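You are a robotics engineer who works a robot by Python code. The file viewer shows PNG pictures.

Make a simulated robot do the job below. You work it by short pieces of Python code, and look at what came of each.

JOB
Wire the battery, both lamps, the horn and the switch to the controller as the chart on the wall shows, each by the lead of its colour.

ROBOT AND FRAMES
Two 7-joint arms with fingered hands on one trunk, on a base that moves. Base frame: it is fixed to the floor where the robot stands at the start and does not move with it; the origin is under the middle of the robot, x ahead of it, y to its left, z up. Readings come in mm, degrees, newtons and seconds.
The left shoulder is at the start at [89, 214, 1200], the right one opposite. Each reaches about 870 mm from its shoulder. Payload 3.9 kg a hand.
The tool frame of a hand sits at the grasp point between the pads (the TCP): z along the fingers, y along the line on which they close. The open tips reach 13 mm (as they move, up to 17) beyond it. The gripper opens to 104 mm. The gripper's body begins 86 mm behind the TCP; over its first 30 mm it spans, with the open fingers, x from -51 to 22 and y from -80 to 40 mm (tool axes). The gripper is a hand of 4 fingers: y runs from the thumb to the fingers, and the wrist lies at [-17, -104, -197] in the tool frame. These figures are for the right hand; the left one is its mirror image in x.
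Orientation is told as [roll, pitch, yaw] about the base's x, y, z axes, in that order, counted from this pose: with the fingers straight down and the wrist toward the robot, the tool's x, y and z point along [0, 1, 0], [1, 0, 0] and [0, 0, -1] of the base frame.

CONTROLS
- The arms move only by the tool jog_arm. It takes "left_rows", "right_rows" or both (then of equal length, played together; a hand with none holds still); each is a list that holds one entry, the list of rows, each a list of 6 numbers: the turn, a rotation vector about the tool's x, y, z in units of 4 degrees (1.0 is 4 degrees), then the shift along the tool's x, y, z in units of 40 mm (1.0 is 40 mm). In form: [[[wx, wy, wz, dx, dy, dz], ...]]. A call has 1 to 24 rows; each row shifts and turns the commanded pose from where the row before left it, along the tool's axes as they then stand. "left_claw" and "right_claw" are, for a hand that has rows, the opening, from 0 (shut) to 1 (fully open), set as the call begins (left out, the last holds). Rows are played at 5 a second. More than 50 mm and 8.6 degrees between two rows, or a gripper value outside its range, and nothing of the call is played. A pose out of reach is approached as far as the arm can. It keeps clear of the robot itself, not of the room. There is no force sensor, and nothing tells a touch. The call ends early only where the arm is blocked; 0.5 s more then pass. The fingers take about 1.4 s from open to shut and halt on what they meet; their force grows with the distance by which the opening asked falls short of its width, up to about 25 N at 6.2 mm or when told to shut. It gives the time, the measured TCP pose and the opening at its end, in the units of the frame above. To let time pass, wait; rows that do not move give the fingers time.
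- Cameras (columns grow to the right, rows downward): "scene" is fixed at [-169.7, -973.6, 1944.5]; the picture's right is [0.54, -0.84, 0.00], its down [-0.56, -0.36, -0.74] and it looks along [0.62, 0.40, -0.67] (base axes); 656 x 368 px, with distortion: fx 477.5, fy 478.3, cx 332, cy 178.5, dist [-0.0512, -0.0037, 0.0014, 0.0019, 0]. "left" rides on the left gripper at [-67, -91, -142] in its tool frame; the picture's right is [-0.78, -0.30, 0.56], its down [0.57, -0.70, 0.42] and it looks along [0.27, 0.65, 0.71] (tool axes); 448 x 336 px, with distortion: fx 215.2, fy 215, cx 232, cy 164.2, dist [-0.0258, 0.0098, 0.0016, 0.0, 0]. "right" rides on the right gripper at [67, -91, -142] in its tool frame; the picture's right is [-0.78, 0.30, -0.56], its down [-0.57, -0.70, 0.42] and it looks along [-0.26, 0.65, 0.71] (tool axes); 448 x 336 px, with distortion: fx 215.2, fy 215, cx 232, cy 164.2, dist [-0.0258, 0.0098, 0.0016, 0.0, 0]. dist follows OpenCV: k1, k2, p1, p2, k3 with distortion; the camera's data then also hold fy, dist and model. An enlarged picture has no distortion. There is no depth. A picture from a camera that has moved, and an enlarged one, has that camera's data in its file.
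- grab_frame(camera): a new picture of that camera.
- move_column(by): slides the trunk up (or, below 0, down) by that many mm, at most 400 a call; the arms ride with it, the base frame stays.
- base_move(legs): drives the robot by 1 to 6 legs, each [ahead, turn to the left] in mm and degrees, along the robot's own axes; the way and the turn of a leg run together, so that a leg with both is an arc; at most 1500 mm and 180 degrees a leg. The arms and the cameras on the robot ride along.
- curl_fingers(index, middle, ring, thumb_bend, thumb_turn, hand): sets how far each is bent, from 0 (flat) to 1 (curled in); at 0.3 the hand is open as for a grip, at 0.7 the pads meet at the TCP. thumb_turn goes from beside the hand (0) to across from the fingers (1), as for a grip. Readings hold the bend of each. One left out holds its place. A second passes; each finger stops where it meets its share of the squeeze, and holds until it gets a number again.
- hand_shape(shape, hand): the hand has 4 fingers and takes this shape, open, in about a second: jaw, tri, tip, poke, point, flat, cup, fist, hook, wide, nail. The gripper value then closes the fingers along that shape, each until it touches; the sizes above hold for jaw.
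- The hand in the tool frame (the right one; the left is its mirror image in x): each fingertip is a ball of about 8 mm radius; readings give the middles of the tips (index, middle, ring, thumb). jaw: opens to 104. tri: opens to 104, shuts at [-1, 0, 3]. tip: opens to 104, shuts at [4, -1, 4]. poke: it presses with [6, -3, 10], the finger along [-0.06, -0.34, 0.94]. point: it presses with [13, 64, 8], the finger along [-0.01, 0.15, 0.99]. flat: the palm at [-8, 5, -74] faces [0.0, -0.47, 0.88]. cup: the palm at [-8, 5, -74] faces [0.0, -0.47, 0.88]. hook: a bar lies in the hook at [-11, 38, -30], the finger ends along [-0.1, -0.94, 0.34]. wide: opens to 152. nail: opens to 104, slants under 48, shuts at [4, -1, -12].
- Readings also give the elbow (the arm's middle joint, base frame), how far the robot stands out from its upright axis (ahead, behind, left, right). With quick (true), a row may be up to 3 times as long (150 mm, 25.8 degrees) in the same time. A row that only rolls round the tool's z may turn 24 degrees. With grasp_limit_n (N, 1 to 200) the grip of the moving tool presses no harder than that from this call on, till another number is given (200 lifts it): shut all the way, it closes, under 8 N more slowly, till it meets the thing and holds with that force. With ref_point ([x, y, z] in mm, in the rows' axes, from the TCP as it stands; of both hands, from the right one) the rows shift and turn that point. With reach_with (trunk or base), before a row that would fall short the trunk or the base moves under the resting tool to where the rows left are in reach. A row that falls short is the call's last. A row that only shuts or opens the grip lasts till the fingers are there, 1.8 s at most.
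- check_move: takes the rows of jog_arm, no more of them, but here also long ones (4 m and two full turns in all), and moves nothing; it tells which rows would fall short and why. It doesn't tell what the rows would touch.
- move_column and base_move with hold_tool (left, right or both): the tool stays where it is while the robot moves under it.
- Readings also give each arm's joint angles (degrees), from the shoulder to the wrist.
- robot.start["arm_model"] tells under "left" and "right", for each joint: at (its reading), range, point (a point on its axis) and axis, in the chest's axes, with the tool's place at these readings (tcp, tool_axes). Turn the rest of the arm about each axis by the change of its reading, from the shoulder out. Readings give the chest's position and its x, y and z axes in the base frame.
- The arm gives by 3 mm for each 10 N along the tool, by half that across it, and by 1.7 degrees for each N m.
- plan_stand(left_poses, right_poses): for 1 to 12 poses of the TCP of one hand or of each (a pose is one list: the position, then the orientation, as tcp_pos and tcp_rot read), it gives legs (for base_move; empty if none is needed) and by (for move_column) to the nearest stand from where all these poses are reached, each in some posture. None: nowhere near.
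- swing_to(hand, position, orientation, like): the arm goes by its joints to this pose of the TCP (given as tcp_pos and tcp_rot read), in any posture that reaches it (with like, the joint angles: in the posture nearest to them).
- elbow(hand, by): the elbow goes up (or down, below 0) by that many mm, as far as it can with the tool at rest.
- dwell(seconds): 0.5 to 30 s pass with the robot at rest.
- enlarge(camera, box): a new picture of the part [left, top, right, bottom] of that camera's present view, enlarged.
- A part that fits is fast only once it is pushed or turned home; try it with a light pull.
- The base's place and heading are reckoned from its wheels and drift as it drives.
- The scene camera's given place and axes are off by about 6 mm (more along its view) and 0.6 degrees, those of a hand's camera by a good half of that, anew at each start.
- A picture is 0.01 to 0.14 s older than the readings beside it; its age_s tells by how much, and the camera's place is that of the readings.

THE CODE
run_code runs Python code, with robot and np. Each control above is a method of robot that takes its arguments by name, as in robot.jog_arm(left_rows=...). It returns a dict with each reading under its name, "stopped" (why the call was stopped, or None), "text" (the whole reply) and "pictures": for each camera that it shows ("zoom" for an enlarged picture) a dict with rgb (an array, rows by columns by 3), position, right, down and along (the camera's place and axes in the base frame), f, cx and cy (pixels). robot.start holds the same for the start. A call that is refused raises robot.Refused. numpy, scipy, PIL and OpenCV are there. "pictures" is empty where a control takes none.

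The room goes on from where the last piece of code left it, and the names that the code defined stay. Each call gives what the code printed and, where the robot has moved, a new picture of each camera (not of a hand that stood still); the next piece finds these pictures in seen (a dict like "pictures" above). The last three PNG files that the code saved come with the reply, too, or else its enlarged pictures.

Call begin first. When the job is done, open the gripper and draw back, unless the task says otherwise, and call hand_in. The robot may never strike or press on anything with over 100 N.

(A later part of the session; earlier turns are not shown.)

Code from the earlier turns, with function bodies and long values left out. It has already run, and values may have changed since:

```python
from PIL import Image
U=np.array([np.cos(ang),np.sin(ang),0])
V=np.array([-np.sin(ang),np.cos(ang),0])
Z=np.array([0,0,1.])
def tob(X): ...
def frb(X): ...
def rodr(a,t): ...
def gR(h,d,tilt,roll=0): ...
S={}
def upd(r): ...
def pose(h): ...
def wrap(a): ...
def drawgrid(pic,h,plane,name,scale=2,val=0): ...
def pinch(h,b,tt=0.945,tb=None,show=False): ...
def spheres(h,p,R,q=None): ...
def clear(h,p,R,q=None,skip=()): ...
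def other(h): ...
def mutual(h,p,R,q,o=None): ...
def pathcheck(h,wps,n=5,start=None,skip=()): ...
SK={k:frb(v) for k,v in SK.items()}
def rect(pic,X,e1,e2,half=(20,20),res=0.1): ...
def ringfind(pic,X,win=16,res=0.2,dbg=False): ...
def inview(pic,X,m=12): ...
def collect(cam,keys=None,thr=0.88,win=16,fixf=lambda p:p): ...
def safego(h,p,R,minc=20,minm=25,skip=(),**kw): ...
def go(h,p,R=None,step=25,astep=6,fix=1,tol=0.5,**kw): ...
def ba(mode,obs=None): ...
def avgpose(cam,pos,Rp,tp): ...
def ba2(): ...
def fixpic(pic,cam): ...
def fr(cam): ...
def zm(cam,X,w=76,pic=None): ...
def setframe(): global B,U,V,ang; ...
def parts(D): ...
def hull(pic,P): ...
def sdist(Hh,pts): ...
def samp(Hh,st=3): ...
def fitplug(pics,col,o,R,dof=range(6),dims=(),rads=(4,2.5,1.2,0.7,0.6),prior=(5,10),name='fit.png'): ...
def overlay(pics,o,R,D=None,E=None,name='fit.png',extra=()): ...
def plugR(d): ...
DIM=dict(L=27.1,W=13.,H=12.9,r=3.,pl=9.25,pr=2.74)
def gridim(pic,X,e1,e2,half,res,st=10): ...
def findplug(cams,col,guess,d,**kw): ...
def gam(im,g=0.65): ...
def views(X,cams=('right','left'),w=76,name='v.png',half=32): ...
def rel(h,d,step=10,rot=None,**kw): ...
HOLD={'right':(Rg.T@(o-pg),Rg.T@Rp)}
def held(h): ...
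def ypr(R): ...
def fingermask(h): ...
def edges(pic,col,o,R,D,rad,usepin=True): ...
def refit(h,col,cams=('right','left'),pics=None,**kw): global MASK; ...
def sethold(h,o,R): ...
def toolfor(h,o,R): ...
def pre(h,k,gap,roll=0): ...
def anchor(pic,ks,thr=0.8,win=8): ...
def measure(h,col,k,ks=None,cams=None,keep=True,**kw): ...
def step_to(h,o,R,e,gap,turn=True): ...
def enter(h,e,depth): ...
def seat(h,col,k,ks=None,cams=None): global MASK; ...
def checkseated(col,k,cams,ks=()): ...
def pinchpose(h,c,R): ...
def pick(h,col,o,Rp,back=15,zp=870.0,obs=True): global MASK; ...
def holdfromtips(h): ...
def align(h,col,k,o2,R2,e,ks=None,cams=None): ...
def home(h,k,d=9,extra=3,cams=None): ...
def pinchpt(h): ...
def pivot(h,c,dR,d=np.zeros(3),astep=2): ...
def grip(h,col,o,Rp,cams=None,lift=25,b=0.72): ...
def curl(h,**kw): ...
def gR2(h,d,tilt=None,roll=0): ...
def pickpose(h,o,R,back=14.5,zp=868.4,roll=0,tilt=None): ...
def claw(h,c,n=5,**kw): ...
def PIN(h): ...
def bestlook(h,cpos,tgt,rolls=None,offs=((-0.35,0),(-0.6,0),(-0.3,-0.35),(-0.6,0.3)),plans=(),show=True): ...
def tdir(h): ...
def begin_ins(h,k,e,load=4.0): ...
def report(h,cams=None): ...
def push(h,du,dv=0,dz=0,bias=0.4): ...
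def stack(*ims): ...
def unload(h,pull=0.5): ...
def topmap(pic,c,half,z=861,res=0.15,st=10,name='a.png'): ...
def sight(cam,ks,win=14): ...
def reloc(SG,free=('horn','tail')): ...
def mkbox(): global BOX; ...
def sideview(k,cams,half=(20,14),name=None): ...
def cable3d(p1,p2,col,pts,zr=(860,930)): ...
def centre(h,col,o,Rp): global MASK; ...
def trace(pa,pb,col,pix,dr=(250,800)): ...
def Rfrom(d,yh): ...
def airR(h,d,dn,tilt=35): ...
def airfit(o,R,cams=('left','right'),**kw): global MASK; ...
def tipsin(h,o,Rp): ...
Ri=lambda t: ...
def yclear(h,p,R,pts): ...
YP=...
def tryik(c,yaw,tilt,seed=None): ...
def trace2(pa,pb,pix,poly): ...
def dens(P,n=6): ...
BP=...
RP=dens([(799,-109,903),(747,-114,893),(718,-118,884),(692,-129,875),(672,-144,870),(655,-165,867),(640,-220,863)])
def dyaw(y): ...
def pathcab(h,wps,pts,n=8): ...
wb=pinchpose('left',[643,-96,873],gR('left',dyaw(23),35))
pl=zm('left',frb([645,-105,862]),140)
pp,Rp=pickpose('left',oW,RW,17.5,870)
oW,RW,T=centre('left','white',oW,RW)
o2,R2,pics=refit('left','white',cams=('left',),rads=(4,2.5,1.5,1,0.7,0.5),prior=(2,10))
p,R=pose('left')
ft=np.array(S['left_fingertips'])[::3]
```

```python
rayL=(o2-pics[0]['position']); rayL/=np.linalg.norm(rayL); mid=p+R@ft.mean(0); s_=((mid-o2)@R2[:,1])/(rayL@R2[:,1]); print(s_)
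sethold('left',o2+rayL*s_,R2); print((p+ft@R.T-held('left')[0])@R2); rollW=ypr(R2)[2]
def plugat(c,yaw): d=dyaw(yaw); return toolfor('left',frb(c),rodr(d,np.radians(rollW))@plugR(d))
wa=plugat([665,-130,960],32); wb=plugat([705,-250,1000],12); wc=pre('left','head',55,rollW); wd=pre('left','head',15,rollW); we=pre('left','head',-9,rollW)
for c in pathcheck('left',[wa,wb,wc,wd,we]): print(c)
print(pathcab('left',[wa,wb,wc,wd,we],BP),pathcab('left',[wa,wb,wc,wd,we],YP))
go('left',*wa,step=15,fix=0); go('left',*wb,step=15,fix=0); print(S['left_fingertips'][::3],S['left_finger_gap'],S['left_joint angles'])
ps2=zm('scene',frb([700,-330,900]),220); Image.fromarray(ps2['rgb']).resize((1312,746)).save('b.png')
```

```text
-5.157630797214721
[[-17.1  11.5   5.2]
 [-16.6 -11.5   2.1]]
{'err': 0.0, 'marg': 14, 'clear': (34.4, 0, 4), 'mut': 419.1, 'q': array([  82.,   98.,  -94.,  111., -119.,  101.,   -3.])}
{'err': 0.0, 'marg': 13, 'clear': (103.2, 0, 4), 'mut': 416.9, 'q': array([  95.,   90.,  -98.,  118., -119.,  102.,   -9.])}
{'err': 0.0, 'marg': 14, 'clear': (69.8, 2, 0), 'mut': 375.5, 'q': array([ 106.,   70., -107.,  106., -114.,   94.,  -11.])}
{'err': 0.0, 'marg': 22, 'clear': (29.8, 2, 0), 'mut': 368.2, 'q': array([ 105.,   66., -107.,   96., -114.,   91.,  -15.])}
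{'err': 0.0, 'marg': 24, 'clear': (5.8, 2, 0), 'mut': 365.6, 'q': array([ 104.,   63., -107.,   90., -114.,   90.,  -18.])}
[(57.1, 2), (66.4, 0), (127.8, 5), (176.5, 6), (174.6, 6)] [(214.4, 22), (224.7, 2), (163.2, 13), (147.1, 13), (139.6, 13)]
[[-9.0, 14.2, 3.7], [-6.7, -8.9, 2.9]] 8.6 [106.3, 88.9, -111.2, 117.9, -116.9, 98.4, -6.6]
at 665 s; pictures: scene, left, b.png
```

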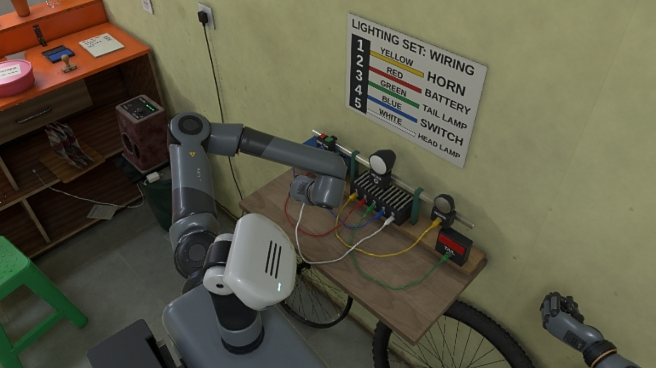

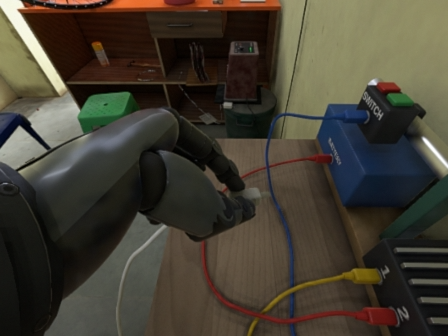

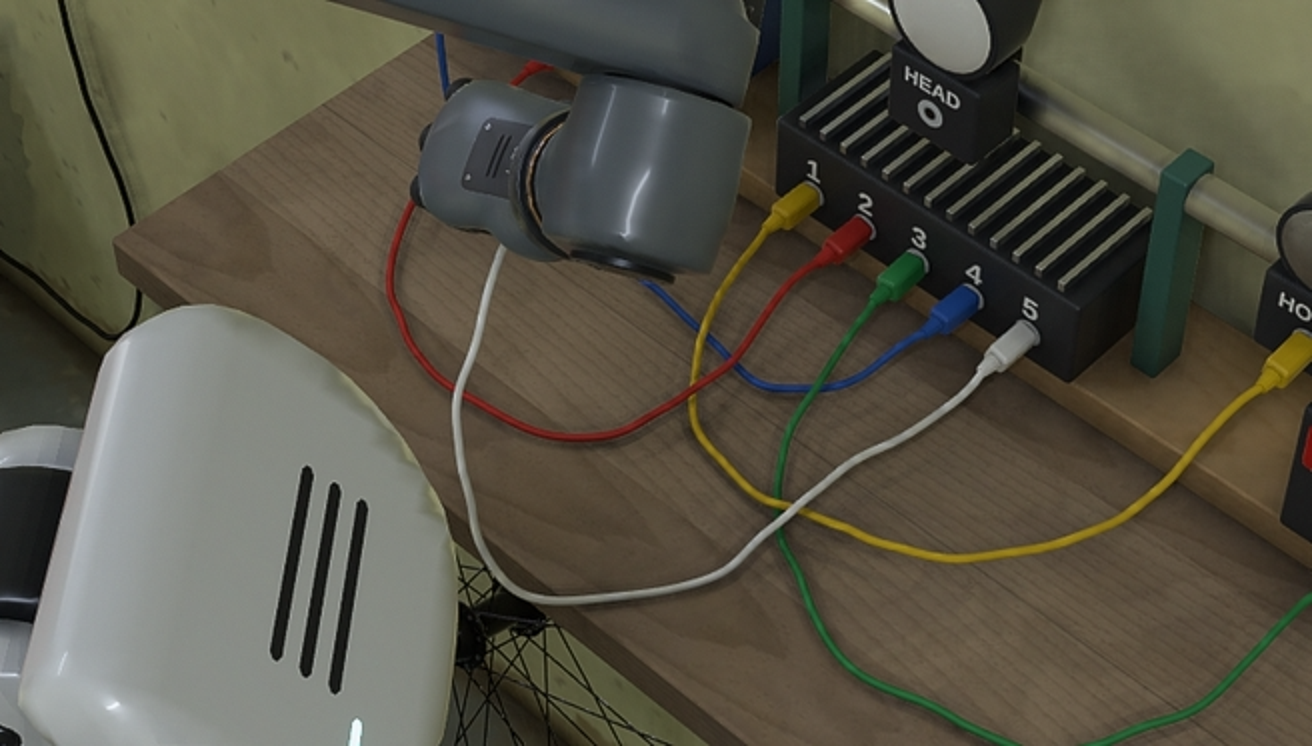

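```python
go('left',*wc,step=15,fix=0); go('left',*wd,step=8,fix=0); print(S['left_fingertips'][::3],S['left_joint angles'])
lp=bestlook('right',frb([700,-830,1095]),SK['head']-15*U); print(pathcheck('right',[lp]),pathcab('right',[lp],YP))
if pathcab('right',[lp],YP)[0][0]>25: safego('right',*lp)
o2,R2,e=measure('left','white','head',rads=(4,2.5,1.5,1,0.7,0.5))
p,R=pose('left'); ft=np.array(S['left_fingertips'])[::3]; print((p+ft@R.T-o2)@R2)
sideview('head',('left','right'),half=(40,20),name='s.png');
```

```text
[[-9.0, 14.2, 3.7], [-6.7, -8.9, 2.9]] [104.2, 66.7, -106.5, 97.0, -114.8, 91.2, -15.0]
look right (-120, (-0.35, 0), 96.6, 109.0, 54, 25)
[{'err': 0.0, 'marg': 53, 'clear': (96.6, 4, 0), 'mut': 109.0, 'q': array([ 53.,  55., -46.,  90., -33.,  50.,  21.])}] [(139.7, 4)]
left anchor [ 0.3 -0.1  0.1] right anchor [ 0.3 -0.3 -1. ] front [ 816.2 -359.4 1009.8] shift [-0.5 -4.1  3.7] ypr [3.1 2.4 3.5] {'n': [(43, 59), (4, 18)], 'med': 0.16, 'inl': 0.95}
TIP-socket (u,v,z) [-15.61  -1.91   4.63] gap 8.6
[[-15.6  16.5  -1.7]
 [-16.5  -6.7  -1.1]]
at 671 s; pictures: scene, right, left, fit.png, s.png
```

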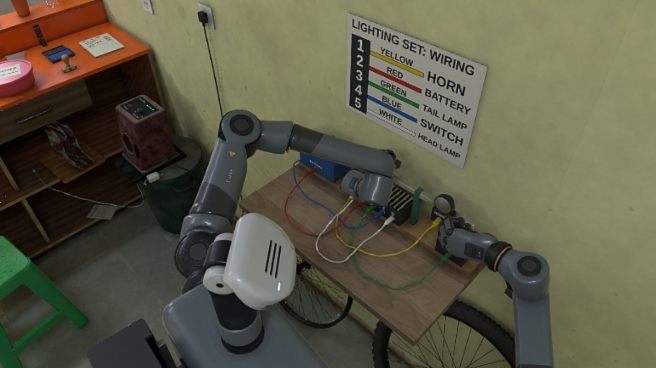

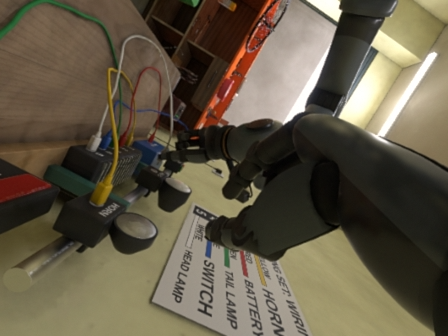

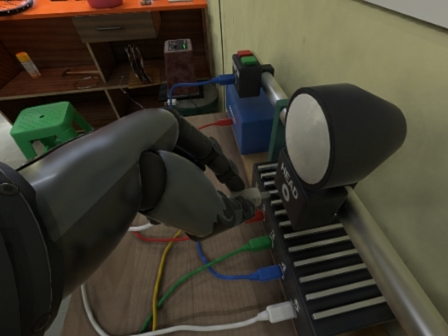

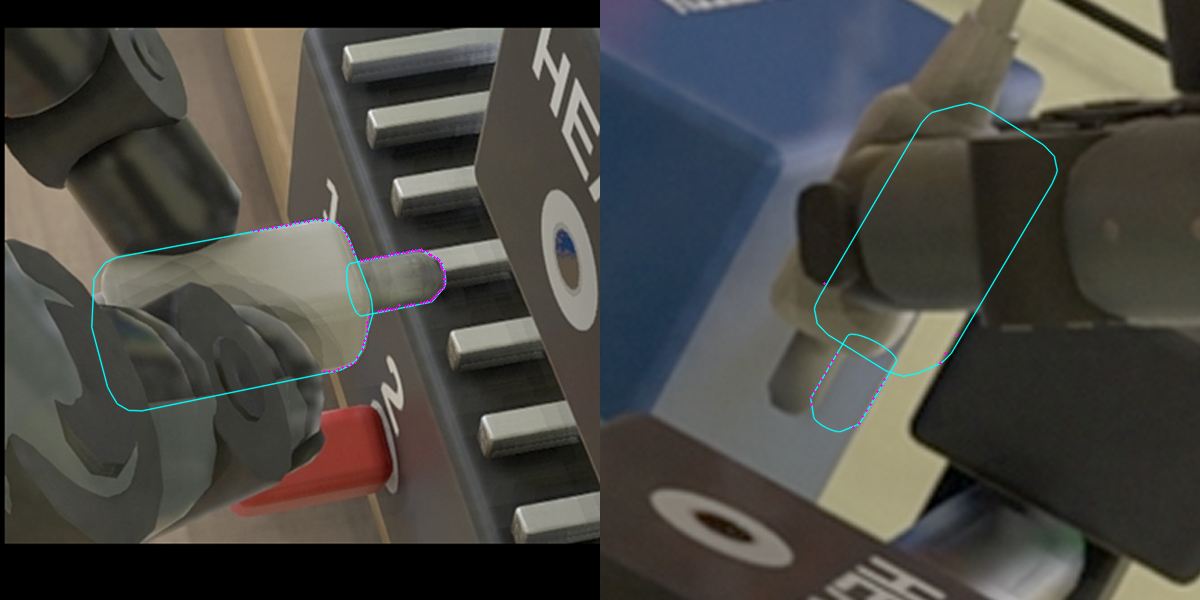

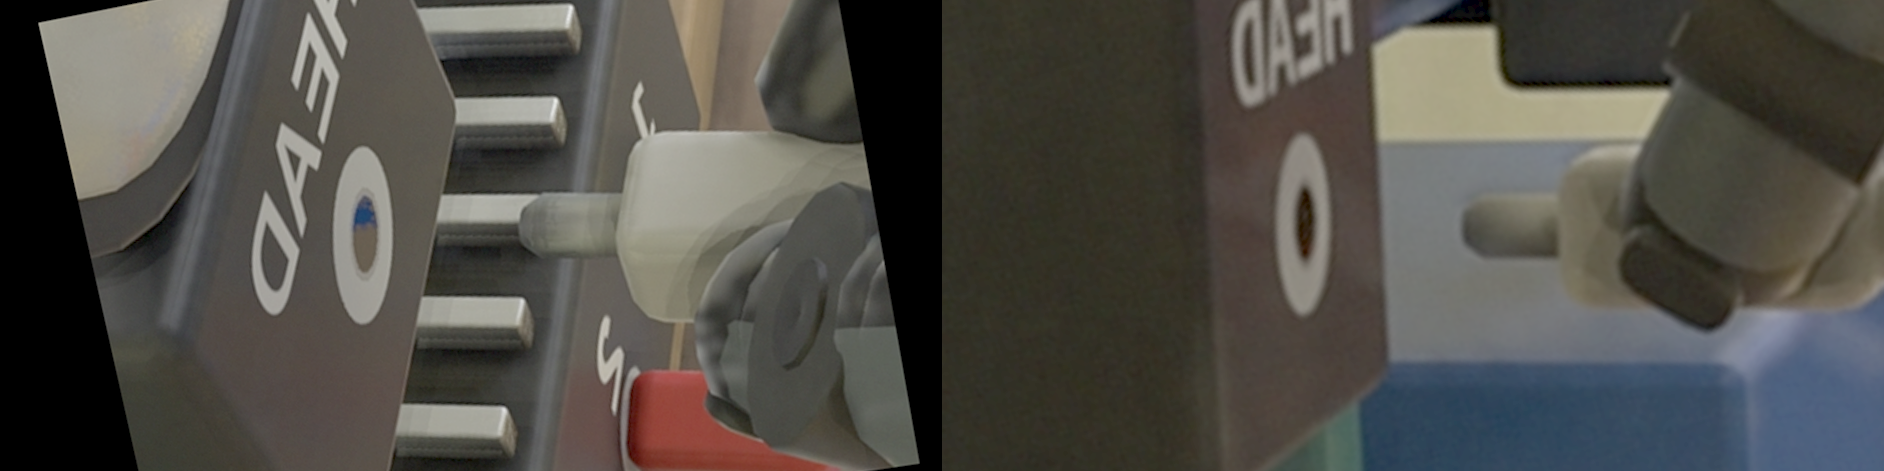

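```python
cL=fr('left')['position']; rayL=o2-cL; rayL/=np.linalg.norm(rayL); mid=p+R@ft.mean(0); s_=((mid-o2)@R2[:,1])/(rayL@R2[:,1]); print(s_)
sethold('left',o2+rayL*6.5,rodr(U,np.radians(0))@plugR(dyaw(2)))
o2,R2,e=measure('left','white','head',rads=(1.25,1.2,1,0.7,0.5))
print((p+ft@R.T-o2)@R2)
```

```text
10.690796585059884
left anchor [ 0.3 -0.1  0.1] right anchor [ 0.3 -0.3 -1. ] front [ 817.9 -355.9 1004.5] shift [ 0.2  0.1 -0. ] ypr [ 0.7  0.5 -6.1] {'n': [(38, 54), (0, 25)], 'med': 0.14, 'inl': 0.97}
TIP-socket (u,v,z) [-13.95   1.25  -0.45] gap 8.6
[[-18.   11.8   6.5]
 [-18.  -11.2   3.2]]
at 671 s; pictures: fit.png
```

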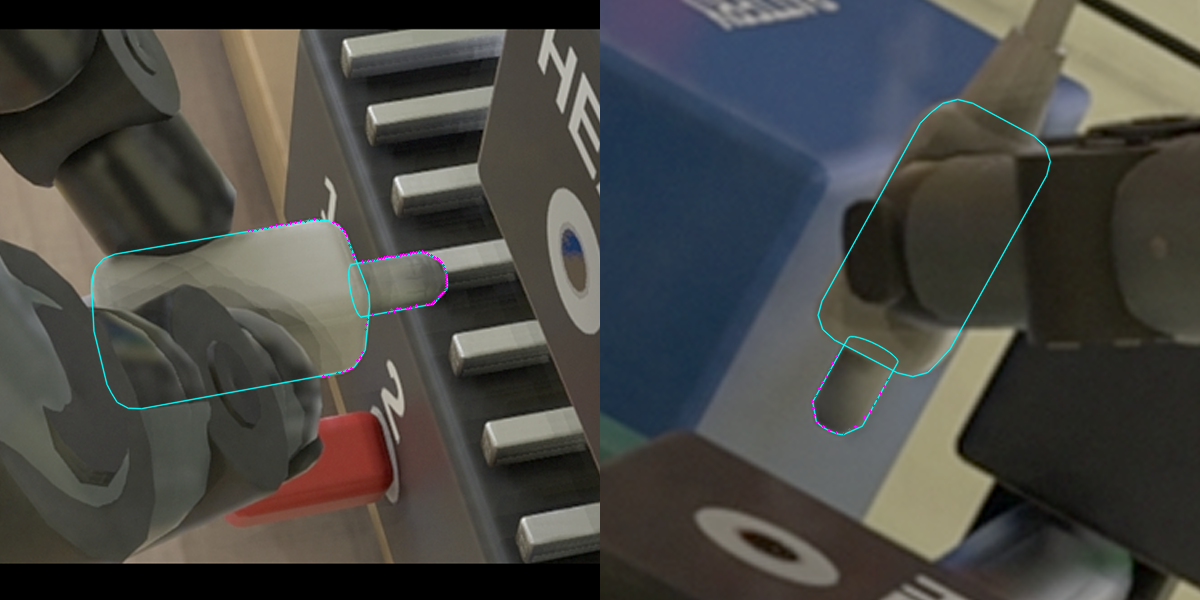

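```python
rd_=(1.8,1.25,1,0.7,0.5)
step_to('left',o2,R2,e,8); o2,R2,e=measure('left','white','head',rads=rd_)
for i in range(3):
    step_to('left',o2,R2,e,4.5,turn=(i==0)); o2,R2,e=measure('left','white','head',rads=rd_)
    if np.hypot(e[1],e[2])<1.0: break
sideview('head',('left','right'),half=(40,20),name='s.png');
```

```text
left anchor [ 1.  -0.6 -0. ] right anchor [ 0.3 -0.2 -0.8] front [ 819.2 -368.1 1020.8] shift [ -5.7 -12.5  15.4] ypr [ 8.7  8.5 10.8] {'n': [(30, 56), (0, 6)], 'med': 0.46, 'inl': 0.8}
TIP-socket (u,v,z) [-12.85  -9.69  14.66] gap 8.6
left anchor [ 0.3 -0.6 -0.2] right anchor [ 0.9 -0.5 -1.5] front [ 824.5 -357.7 1005.8] shift [ 0.6 -0.7  0.4] ypr [-16.8 -17.1  21.1] {'n': [(36, 50), (4, 7)], 'med': 0.38, 'inl': 0.74}
TIP-socket (u,v,z) [-8.13 -3.18  3.7 ] gap 8.6
left anchor [ 0.7 -0.5  0.2] right anchor [-0.1 -0.  -0.3] front [ 825.3 -356.1 1004. ] shift [-0.7 -1.1  0.8] ypr [-18.8 -17.6  22.2] {'n': [(36, 54), (5, 8)], 'med': 0.44, 'inl': 0.73}
TIP-socket (u,v,z) [-7.38 -1.93  1.96] gap 8.7
left anchor [0.5 0.  0.3] right anchor [-0.1 -0.  -0.3] front [ 826.  -355.3 1002.8] shift [-0.3 -0.4  2.7] ypr [-25.3 -23.9  22.4] {'n': [(38, 56), (7, 8)], 'med': 0.46, 'inl': 0.69}
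TIP-socket (u,v,z) [-7.39 -1.94  1.7 ] gap 8.7
at 675 s; pictures: scene, left, fit.png, s.png
```

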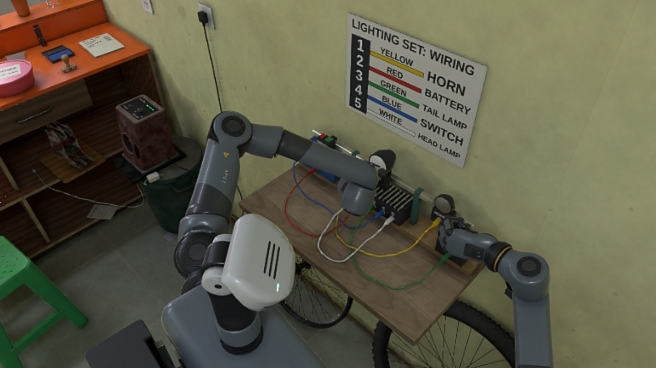

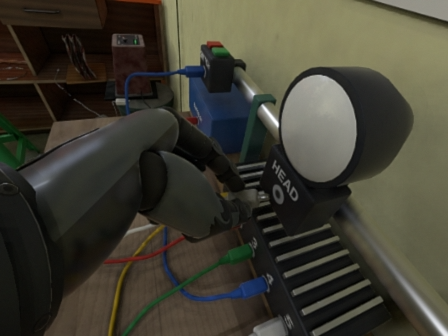

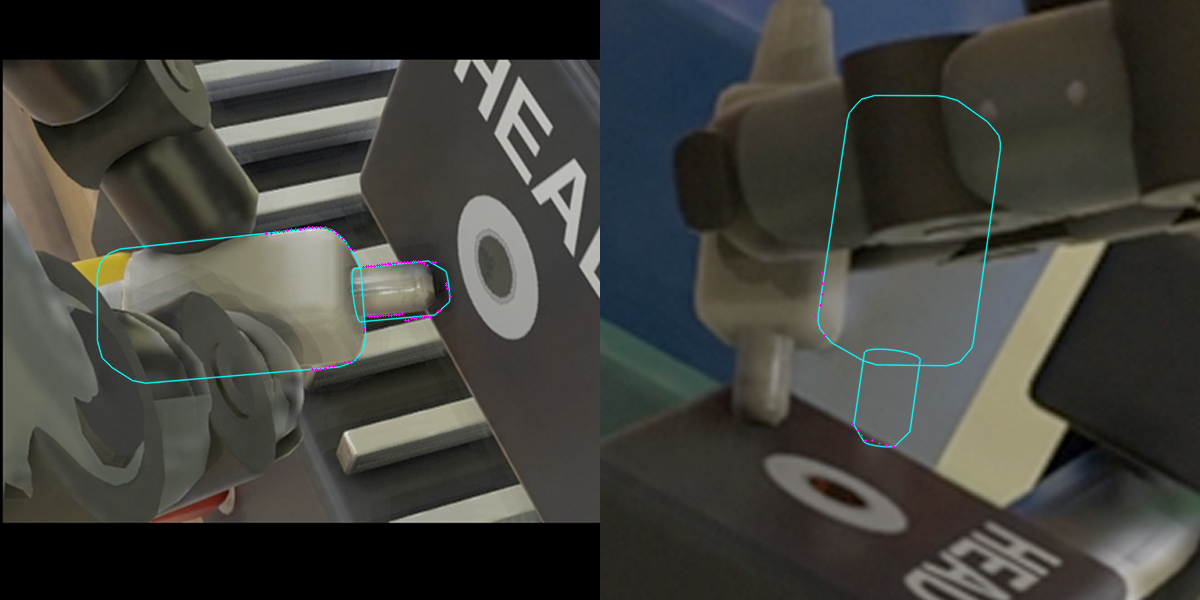

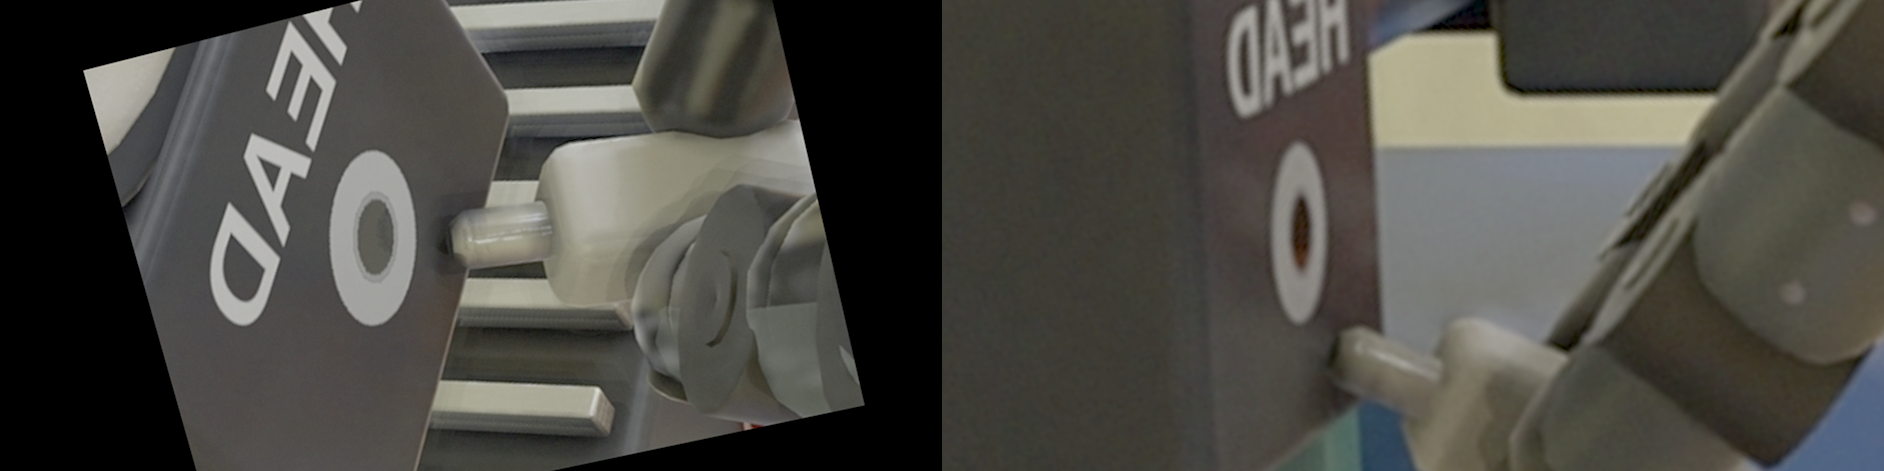

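```python
rel('left',-10*U,step=4); go('left',wd[0]-4*U,wd[1],step=6,astep=4,fix=0); print(S['left_fingertips'][::3],S['left_finger_gap'],S['left_joint angles'])
sideview('head',('left','right'),half=(45,20),name='s.png');
print(DIM)
```

```text
[[-9.0, 14.2, 3.7], [-7.2, -10.2, 2.9]] 8.6 [104.9, 66.5, -107.2, 97.4, -114.2, 91.4, -14.3]
{'L': 27.1, 'W': 13.0, 'H': 12.9, 'r': 3.0, 'pl': 9.25, 'pr': 2.74}
at 677 s; pictures: scene, left
```

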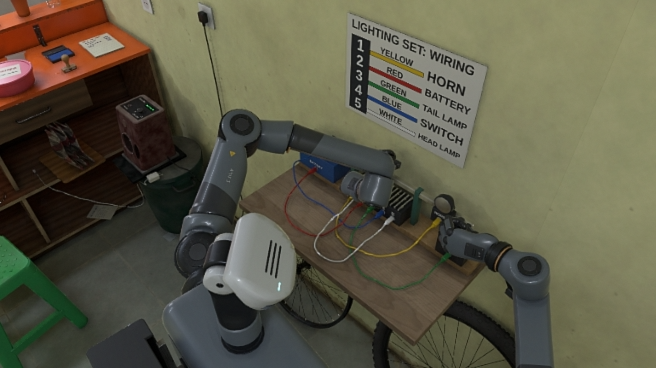

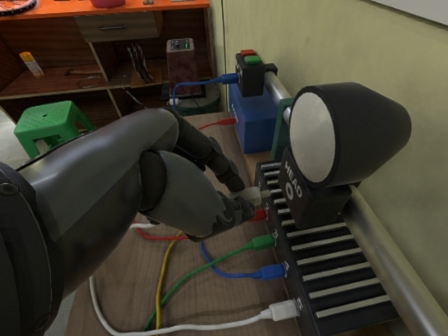

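```python
X=SK['head']-U*28; ims=[]
for c in ('left','right'):
    pc=zm(c,X,80);d=X-pc['position'];d/=np.linalg.norm(d);e2=np.cross(d,U);e2/=np.linalg.norm(e2);e1=-U+d*(d@U);e1/=np.linalg.norm(e1)
    if e2[2]>0:e2=-e2
    ims.append(gam(rect(pc,X,e1,e2,(45,18),0.085),0.55))
stack(*ims)
```

```text
at 677 s; pictures: a.png
```

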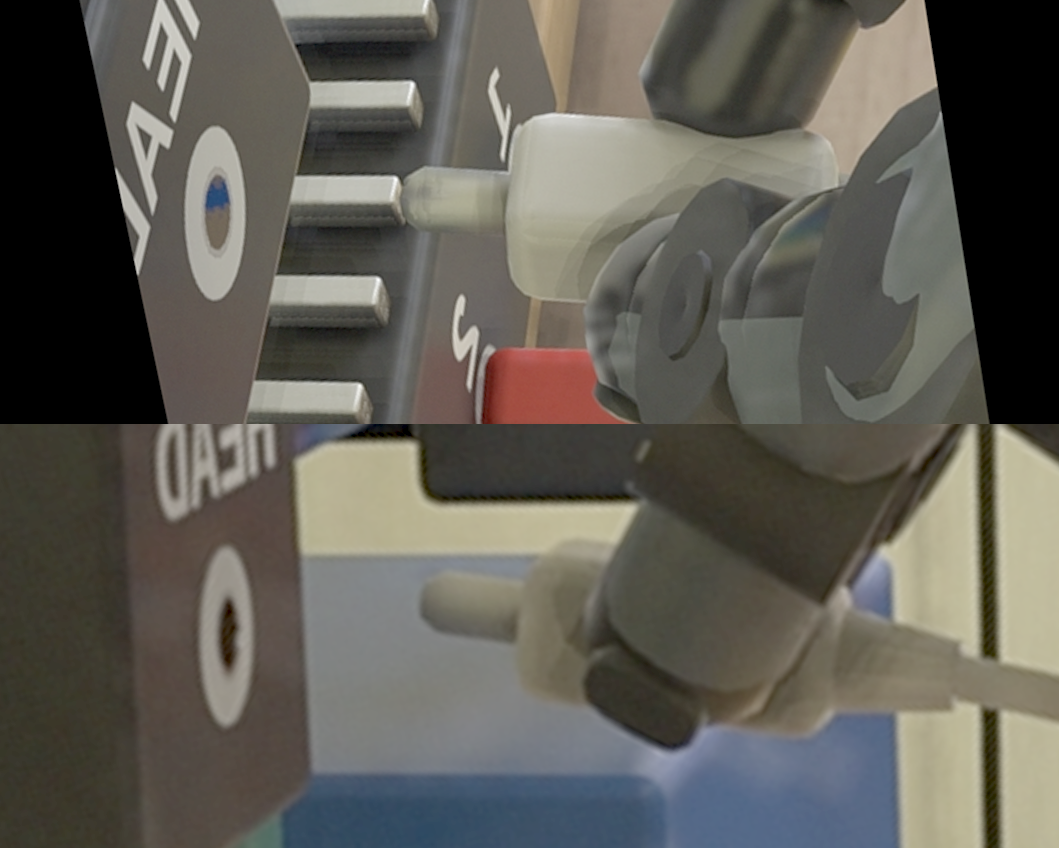

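```python
def svframe(c,X):
    pc=zm(c,X,80);d=X-pc['position'];d/=np.linalg.norm(d);e2=np.cross(d,U);e2/=np.linalg.norm(e2);e1=-U+d*(d@U);e1/=np.linalg.norm(e1)
    if e2[2]>0:e2=-e2
    return pc,e1,e2
FL=svframe('left',X); FR=svframe('right',X)
def svray(F,x,y,half=(45,18)):
    pc,e1,e2=F;P=X+e1*(x*0.085-half[0])+e2*(y*0.085-half[1]);d=P-pc['position'];return pc['position'],d/np.linalg.norm(d)
def tri2(rs):
    A=sum(np.eye(3)-np.outer(d,d) for o,d in rs);b=sum((np.eye(3)-np.outer(d,d))@o for o,d in rs);P=np.linalg.solve(A,b);return P,[round(float(np.linalg.norm(np.cross(P-o,d))),2) for o,d in rs]
tip,r1=tri2([svray(FL,404,199),svray(FR,423,599-424)]); sk,r2=tri2([svray(FL,215,213),svray(FR,226,637-424)])
nL=np.cross(svray(FL,404,199)[1],svray(FL,804,199+400*np.tan(np.radians(3)))[1]); nR=np.cross(svray(FR,423,175)[1],svray(FR,958,676-424)[1]); dW=np.cross(nL,nR); dW/=np.linalg.norm(dW)*np.sign(dW@U)
print(tob(tip-sk),r1,r2,tob(sk-SK['head']),tob(dW))
Rn=rodr(dW,np.radians(-6))@Rfrom(dW,V); sethold('left',tip+(SK['head']-sk)-dW*DIM['pl'],Rn)
o2,R2,e=measure('left','white','head',rads=(1.0,0.7,0.5),prior=(1,2))
```

```text
[-17.9  -0.7   3.4] [0.56, 0.56] [0.63, 0.63] [-0.5 -0.1  0. ] [ 1.  -0.   0.1]
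left anchor [-0.   0.1  0. ] right anchor [ 1.1 -0.3  0. ] front [ 814.2 -357.5 1006.8] shift [ 0.2 -0.  -0. ] ypr [-1.2 -8.3 -5.8] {'n': [(39, 59), (0, 26)], 'med': 0.15, 'inl': 0.92}
TIP-socket (u,v,z) [-17.67  -0.62   3.35] gap 8.6
at 677 s; pictures: fit.png
```

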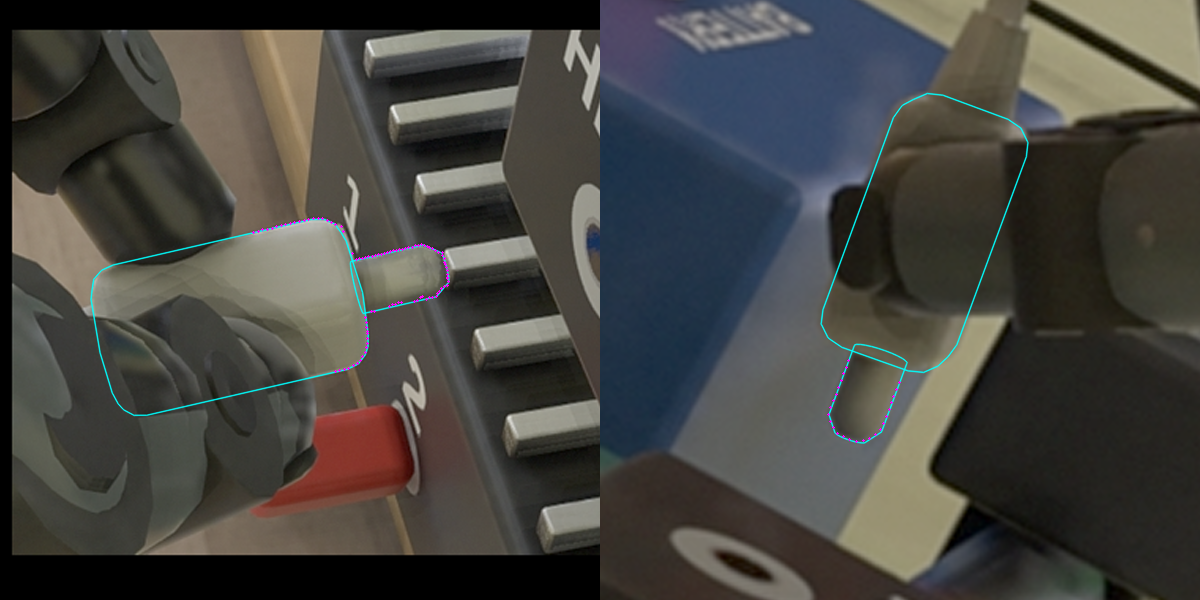

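```python
step_to('left',o2,R2,e,9)
H0=HOLD['left']
o2,R2,e=measure('left','white','head',rads=(1.25,1.0,0.7,0.5),prior=(1,2),keep=False)
print(S['left_joint angles'],clear('left',*pose('left'),S['left_joint angles'],skip=(0,4,1,5)))
def sv2(X,half=(45,18)):
    global FL,FR
    FL=svframe('left',X);FR=svframe('right',X);stack(*[gam(rect(F[0],X,F[1],F[2],half,0.085),0.55) for F in (FL,FR)])
X=SK['head']-U*22; sv2(X)
```

```text
left anchor [ 0.4 -0.6 -0.3] right anchor [ 1.2 -0.4 -0.1] front [ 823.1 -356.6 1005. ] shift [ 0.4 -1.4 -0. ] ypr [ 0.8  0.5 -5.9] {'n': [(27, 64), (0, 26)], 'med': 0.24, 'inl': 0.98}
TIP-socket (u,v,z) [-8.69  0.53  0.13] gap 8.6
[104.1, 63.3, -105.9, 88.6, -108.1, 93.7, -23.7] (36.3, 3, 2)
at 679 s; pictures: scene, left, fit.png, a.png
```

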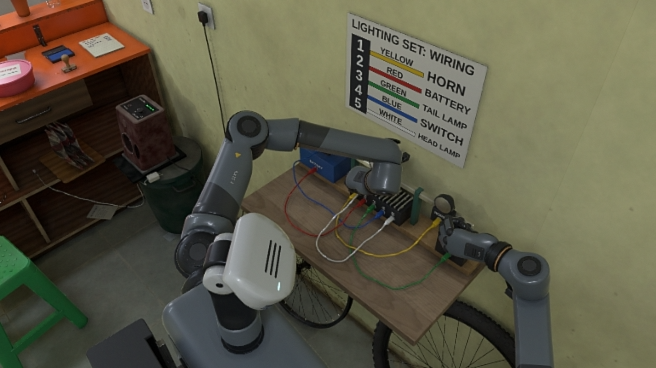

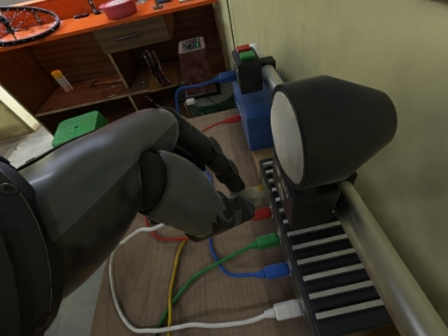

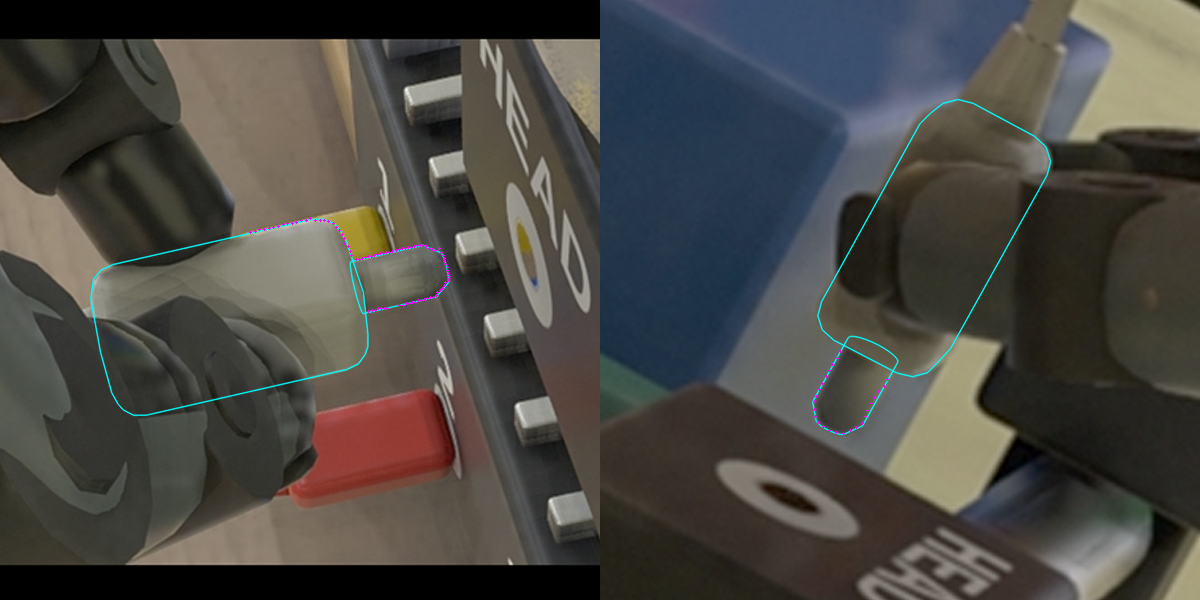

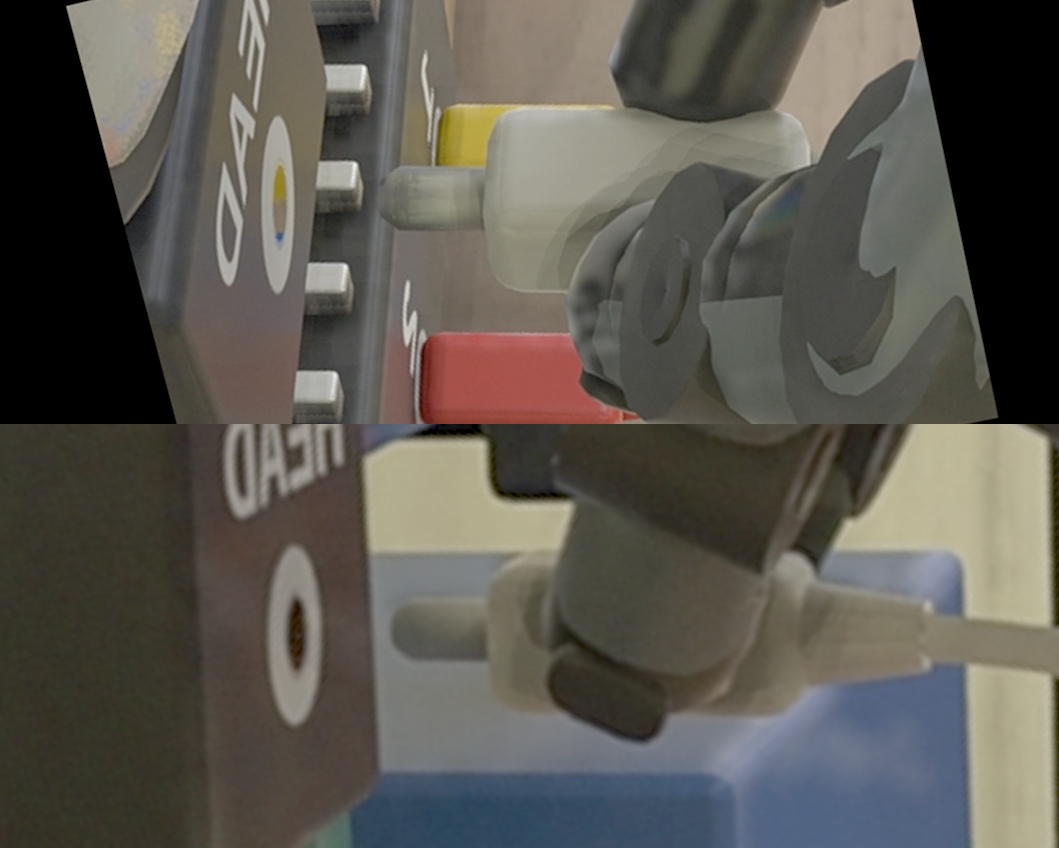

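```python
sethold('left',o2,R2); step_to('left',o2,R2,e,4.3,turn=False)
o2,R2,e=measure('left','white','head',rads=(1.25,1.0,0.7,0.5),prior=(1,2),keep=False); sv2(X)
```

```text
left anchor [ 0.7 -0.5 -0.2] right anchor [ 1.2 -0.4 -0.1] front [ 827.3 -357.  1004.8] shift [-0.1 -0.4 -0.5] ypr [ 1.2  1.2 -6.3] {'n': [(27, 63), (0, 18)], 'med': 0.18, 'inl': 1.0}
TIP-socket (u,v,z) [-4.49  0.22 -0.19] gap 8.6
at 679 s; pictures: scene, left, fit.png, a.png
```

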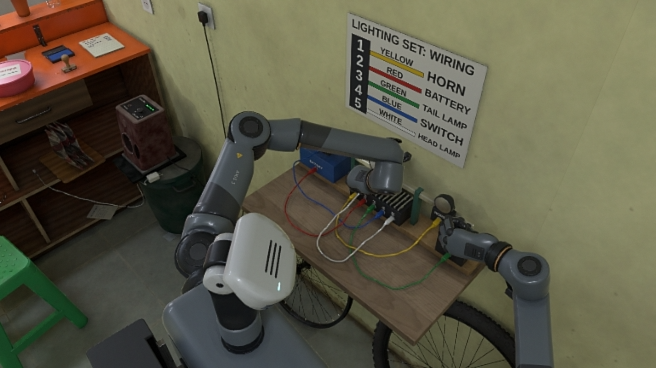

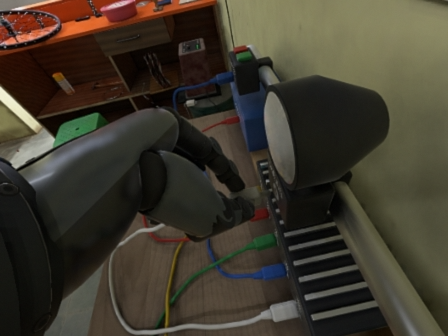

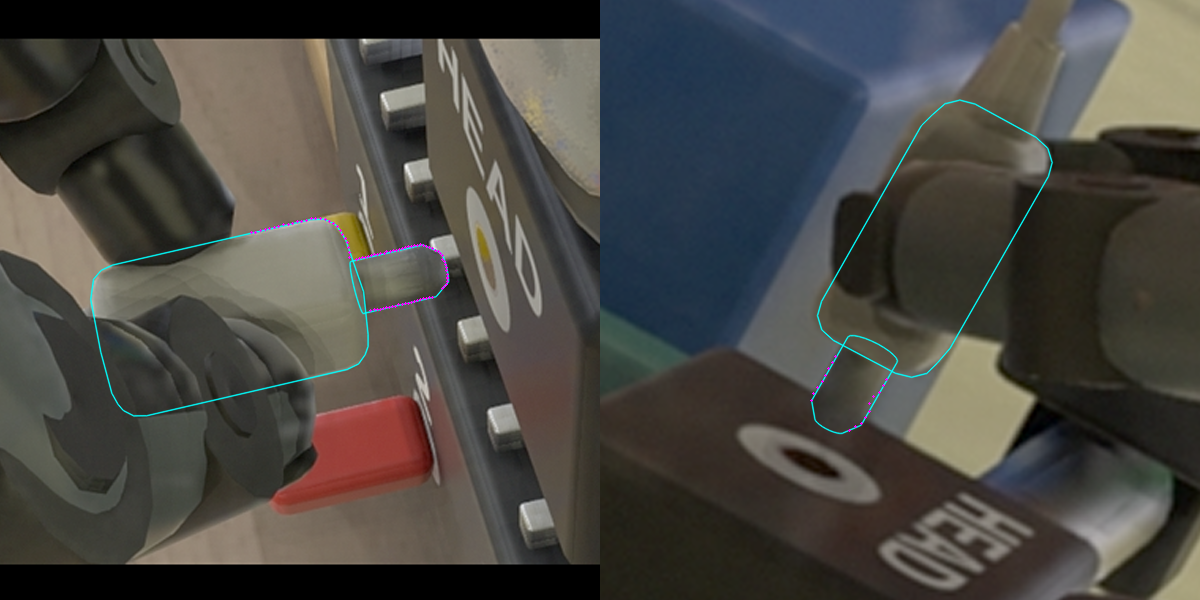

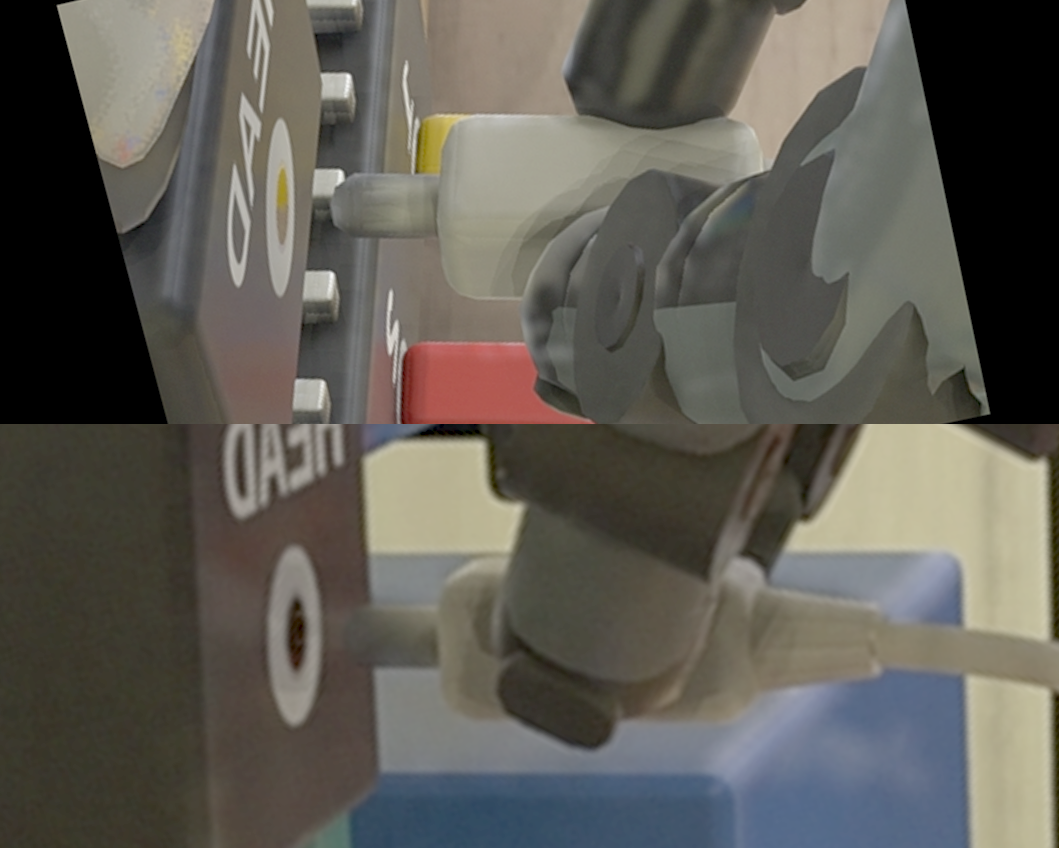

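```python
a=begin_ins('left','head',e*[1,.8,.7]); stack(a)
```

```text
cmd [ 7.8  0.2 -1.7] hand [4.1 0.8 0.3] pinch [-22.3   1.8   4.6] [[-9.0, 14.2, 3.7], [-6.2, -8.7, 3.3]] 8.4
at 682 s; pictures: scene, left, a.png
```

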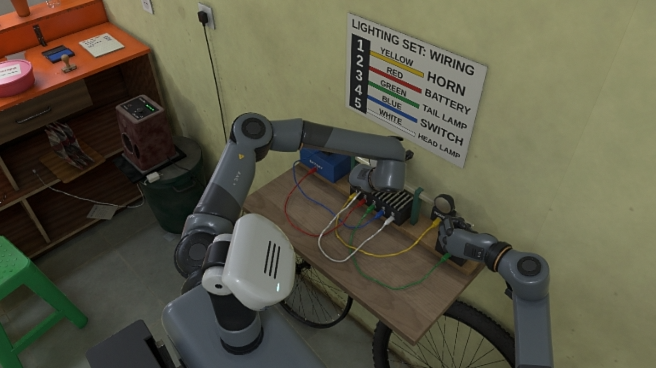

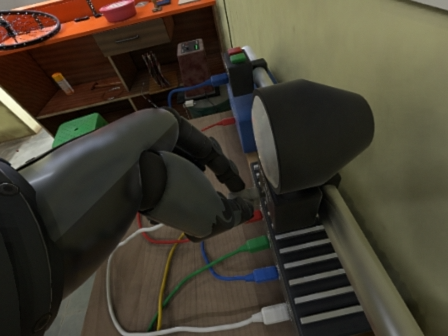

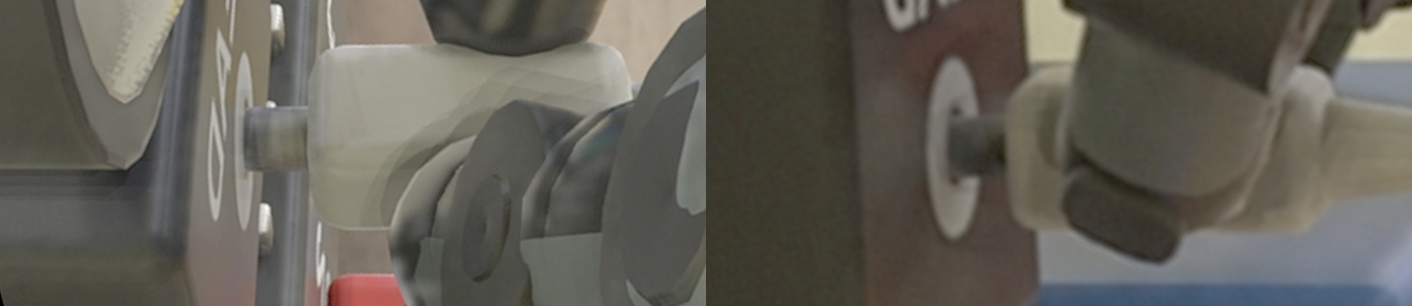

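```python
a=push('left',3,dv=-0.2,bias=0.25); b=push('left',2.3,bias=0.2); stack(a,b)
```

```text
cmd [10.8  0.  -2.4] hand [ 7.1 -0.8 -0.1] pinch [-19.8  -0.1   4. ] [[-9.0, 14.2, 3.7], [-5.2, -9.2, 3.2]] 8.3
cmd [13.1  0.1 -2.9] hand [ 7.  -0.3 -0.9] pinch [-19.9   0.4   3.2] [[-9.0, 14.2, 3.7], [-5.2, -9.2, 3.2]] 8.3
at 684 s; pictures: scene, a.png
```

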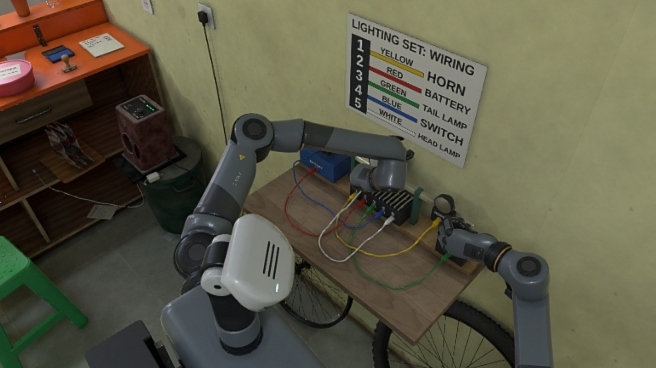

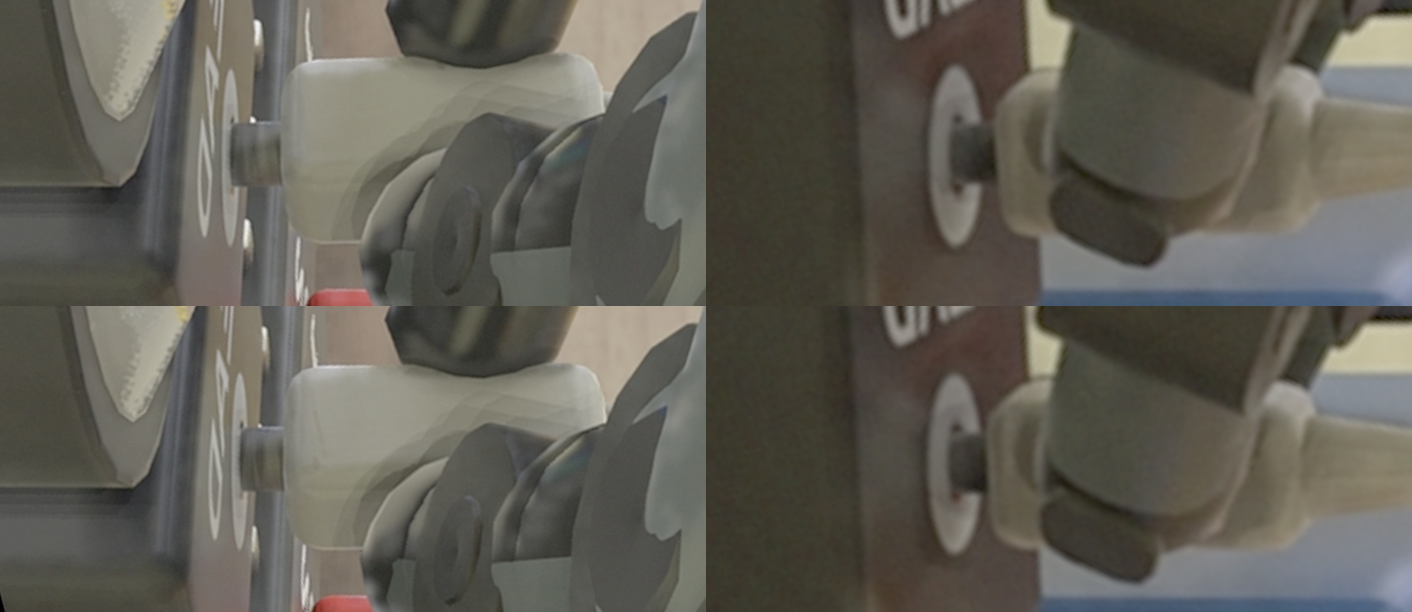

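```python
a=push('left',2,bias=0.1); b=push('left',1.5,bias=0); stack(a,b)
```

```text
cmd [15.1  0.1 -3.1] hand [10.2 -0.2 -1.2] pinch [-16.6   0.5   2.9] [[-9.0, 14.2, 3.7], [-5.2, -9.2, 3.2]] 8.3
cmd [16.6  0.1 -3.1] hand [11.5 -0.   0.1] pinch [-15.3   0.7   4.2] [[-9.0, 14.2, 3.7], [-5.2, -9.2, 3.2]] 8.3
at 685 s; pictures: scene, left, a.png
```

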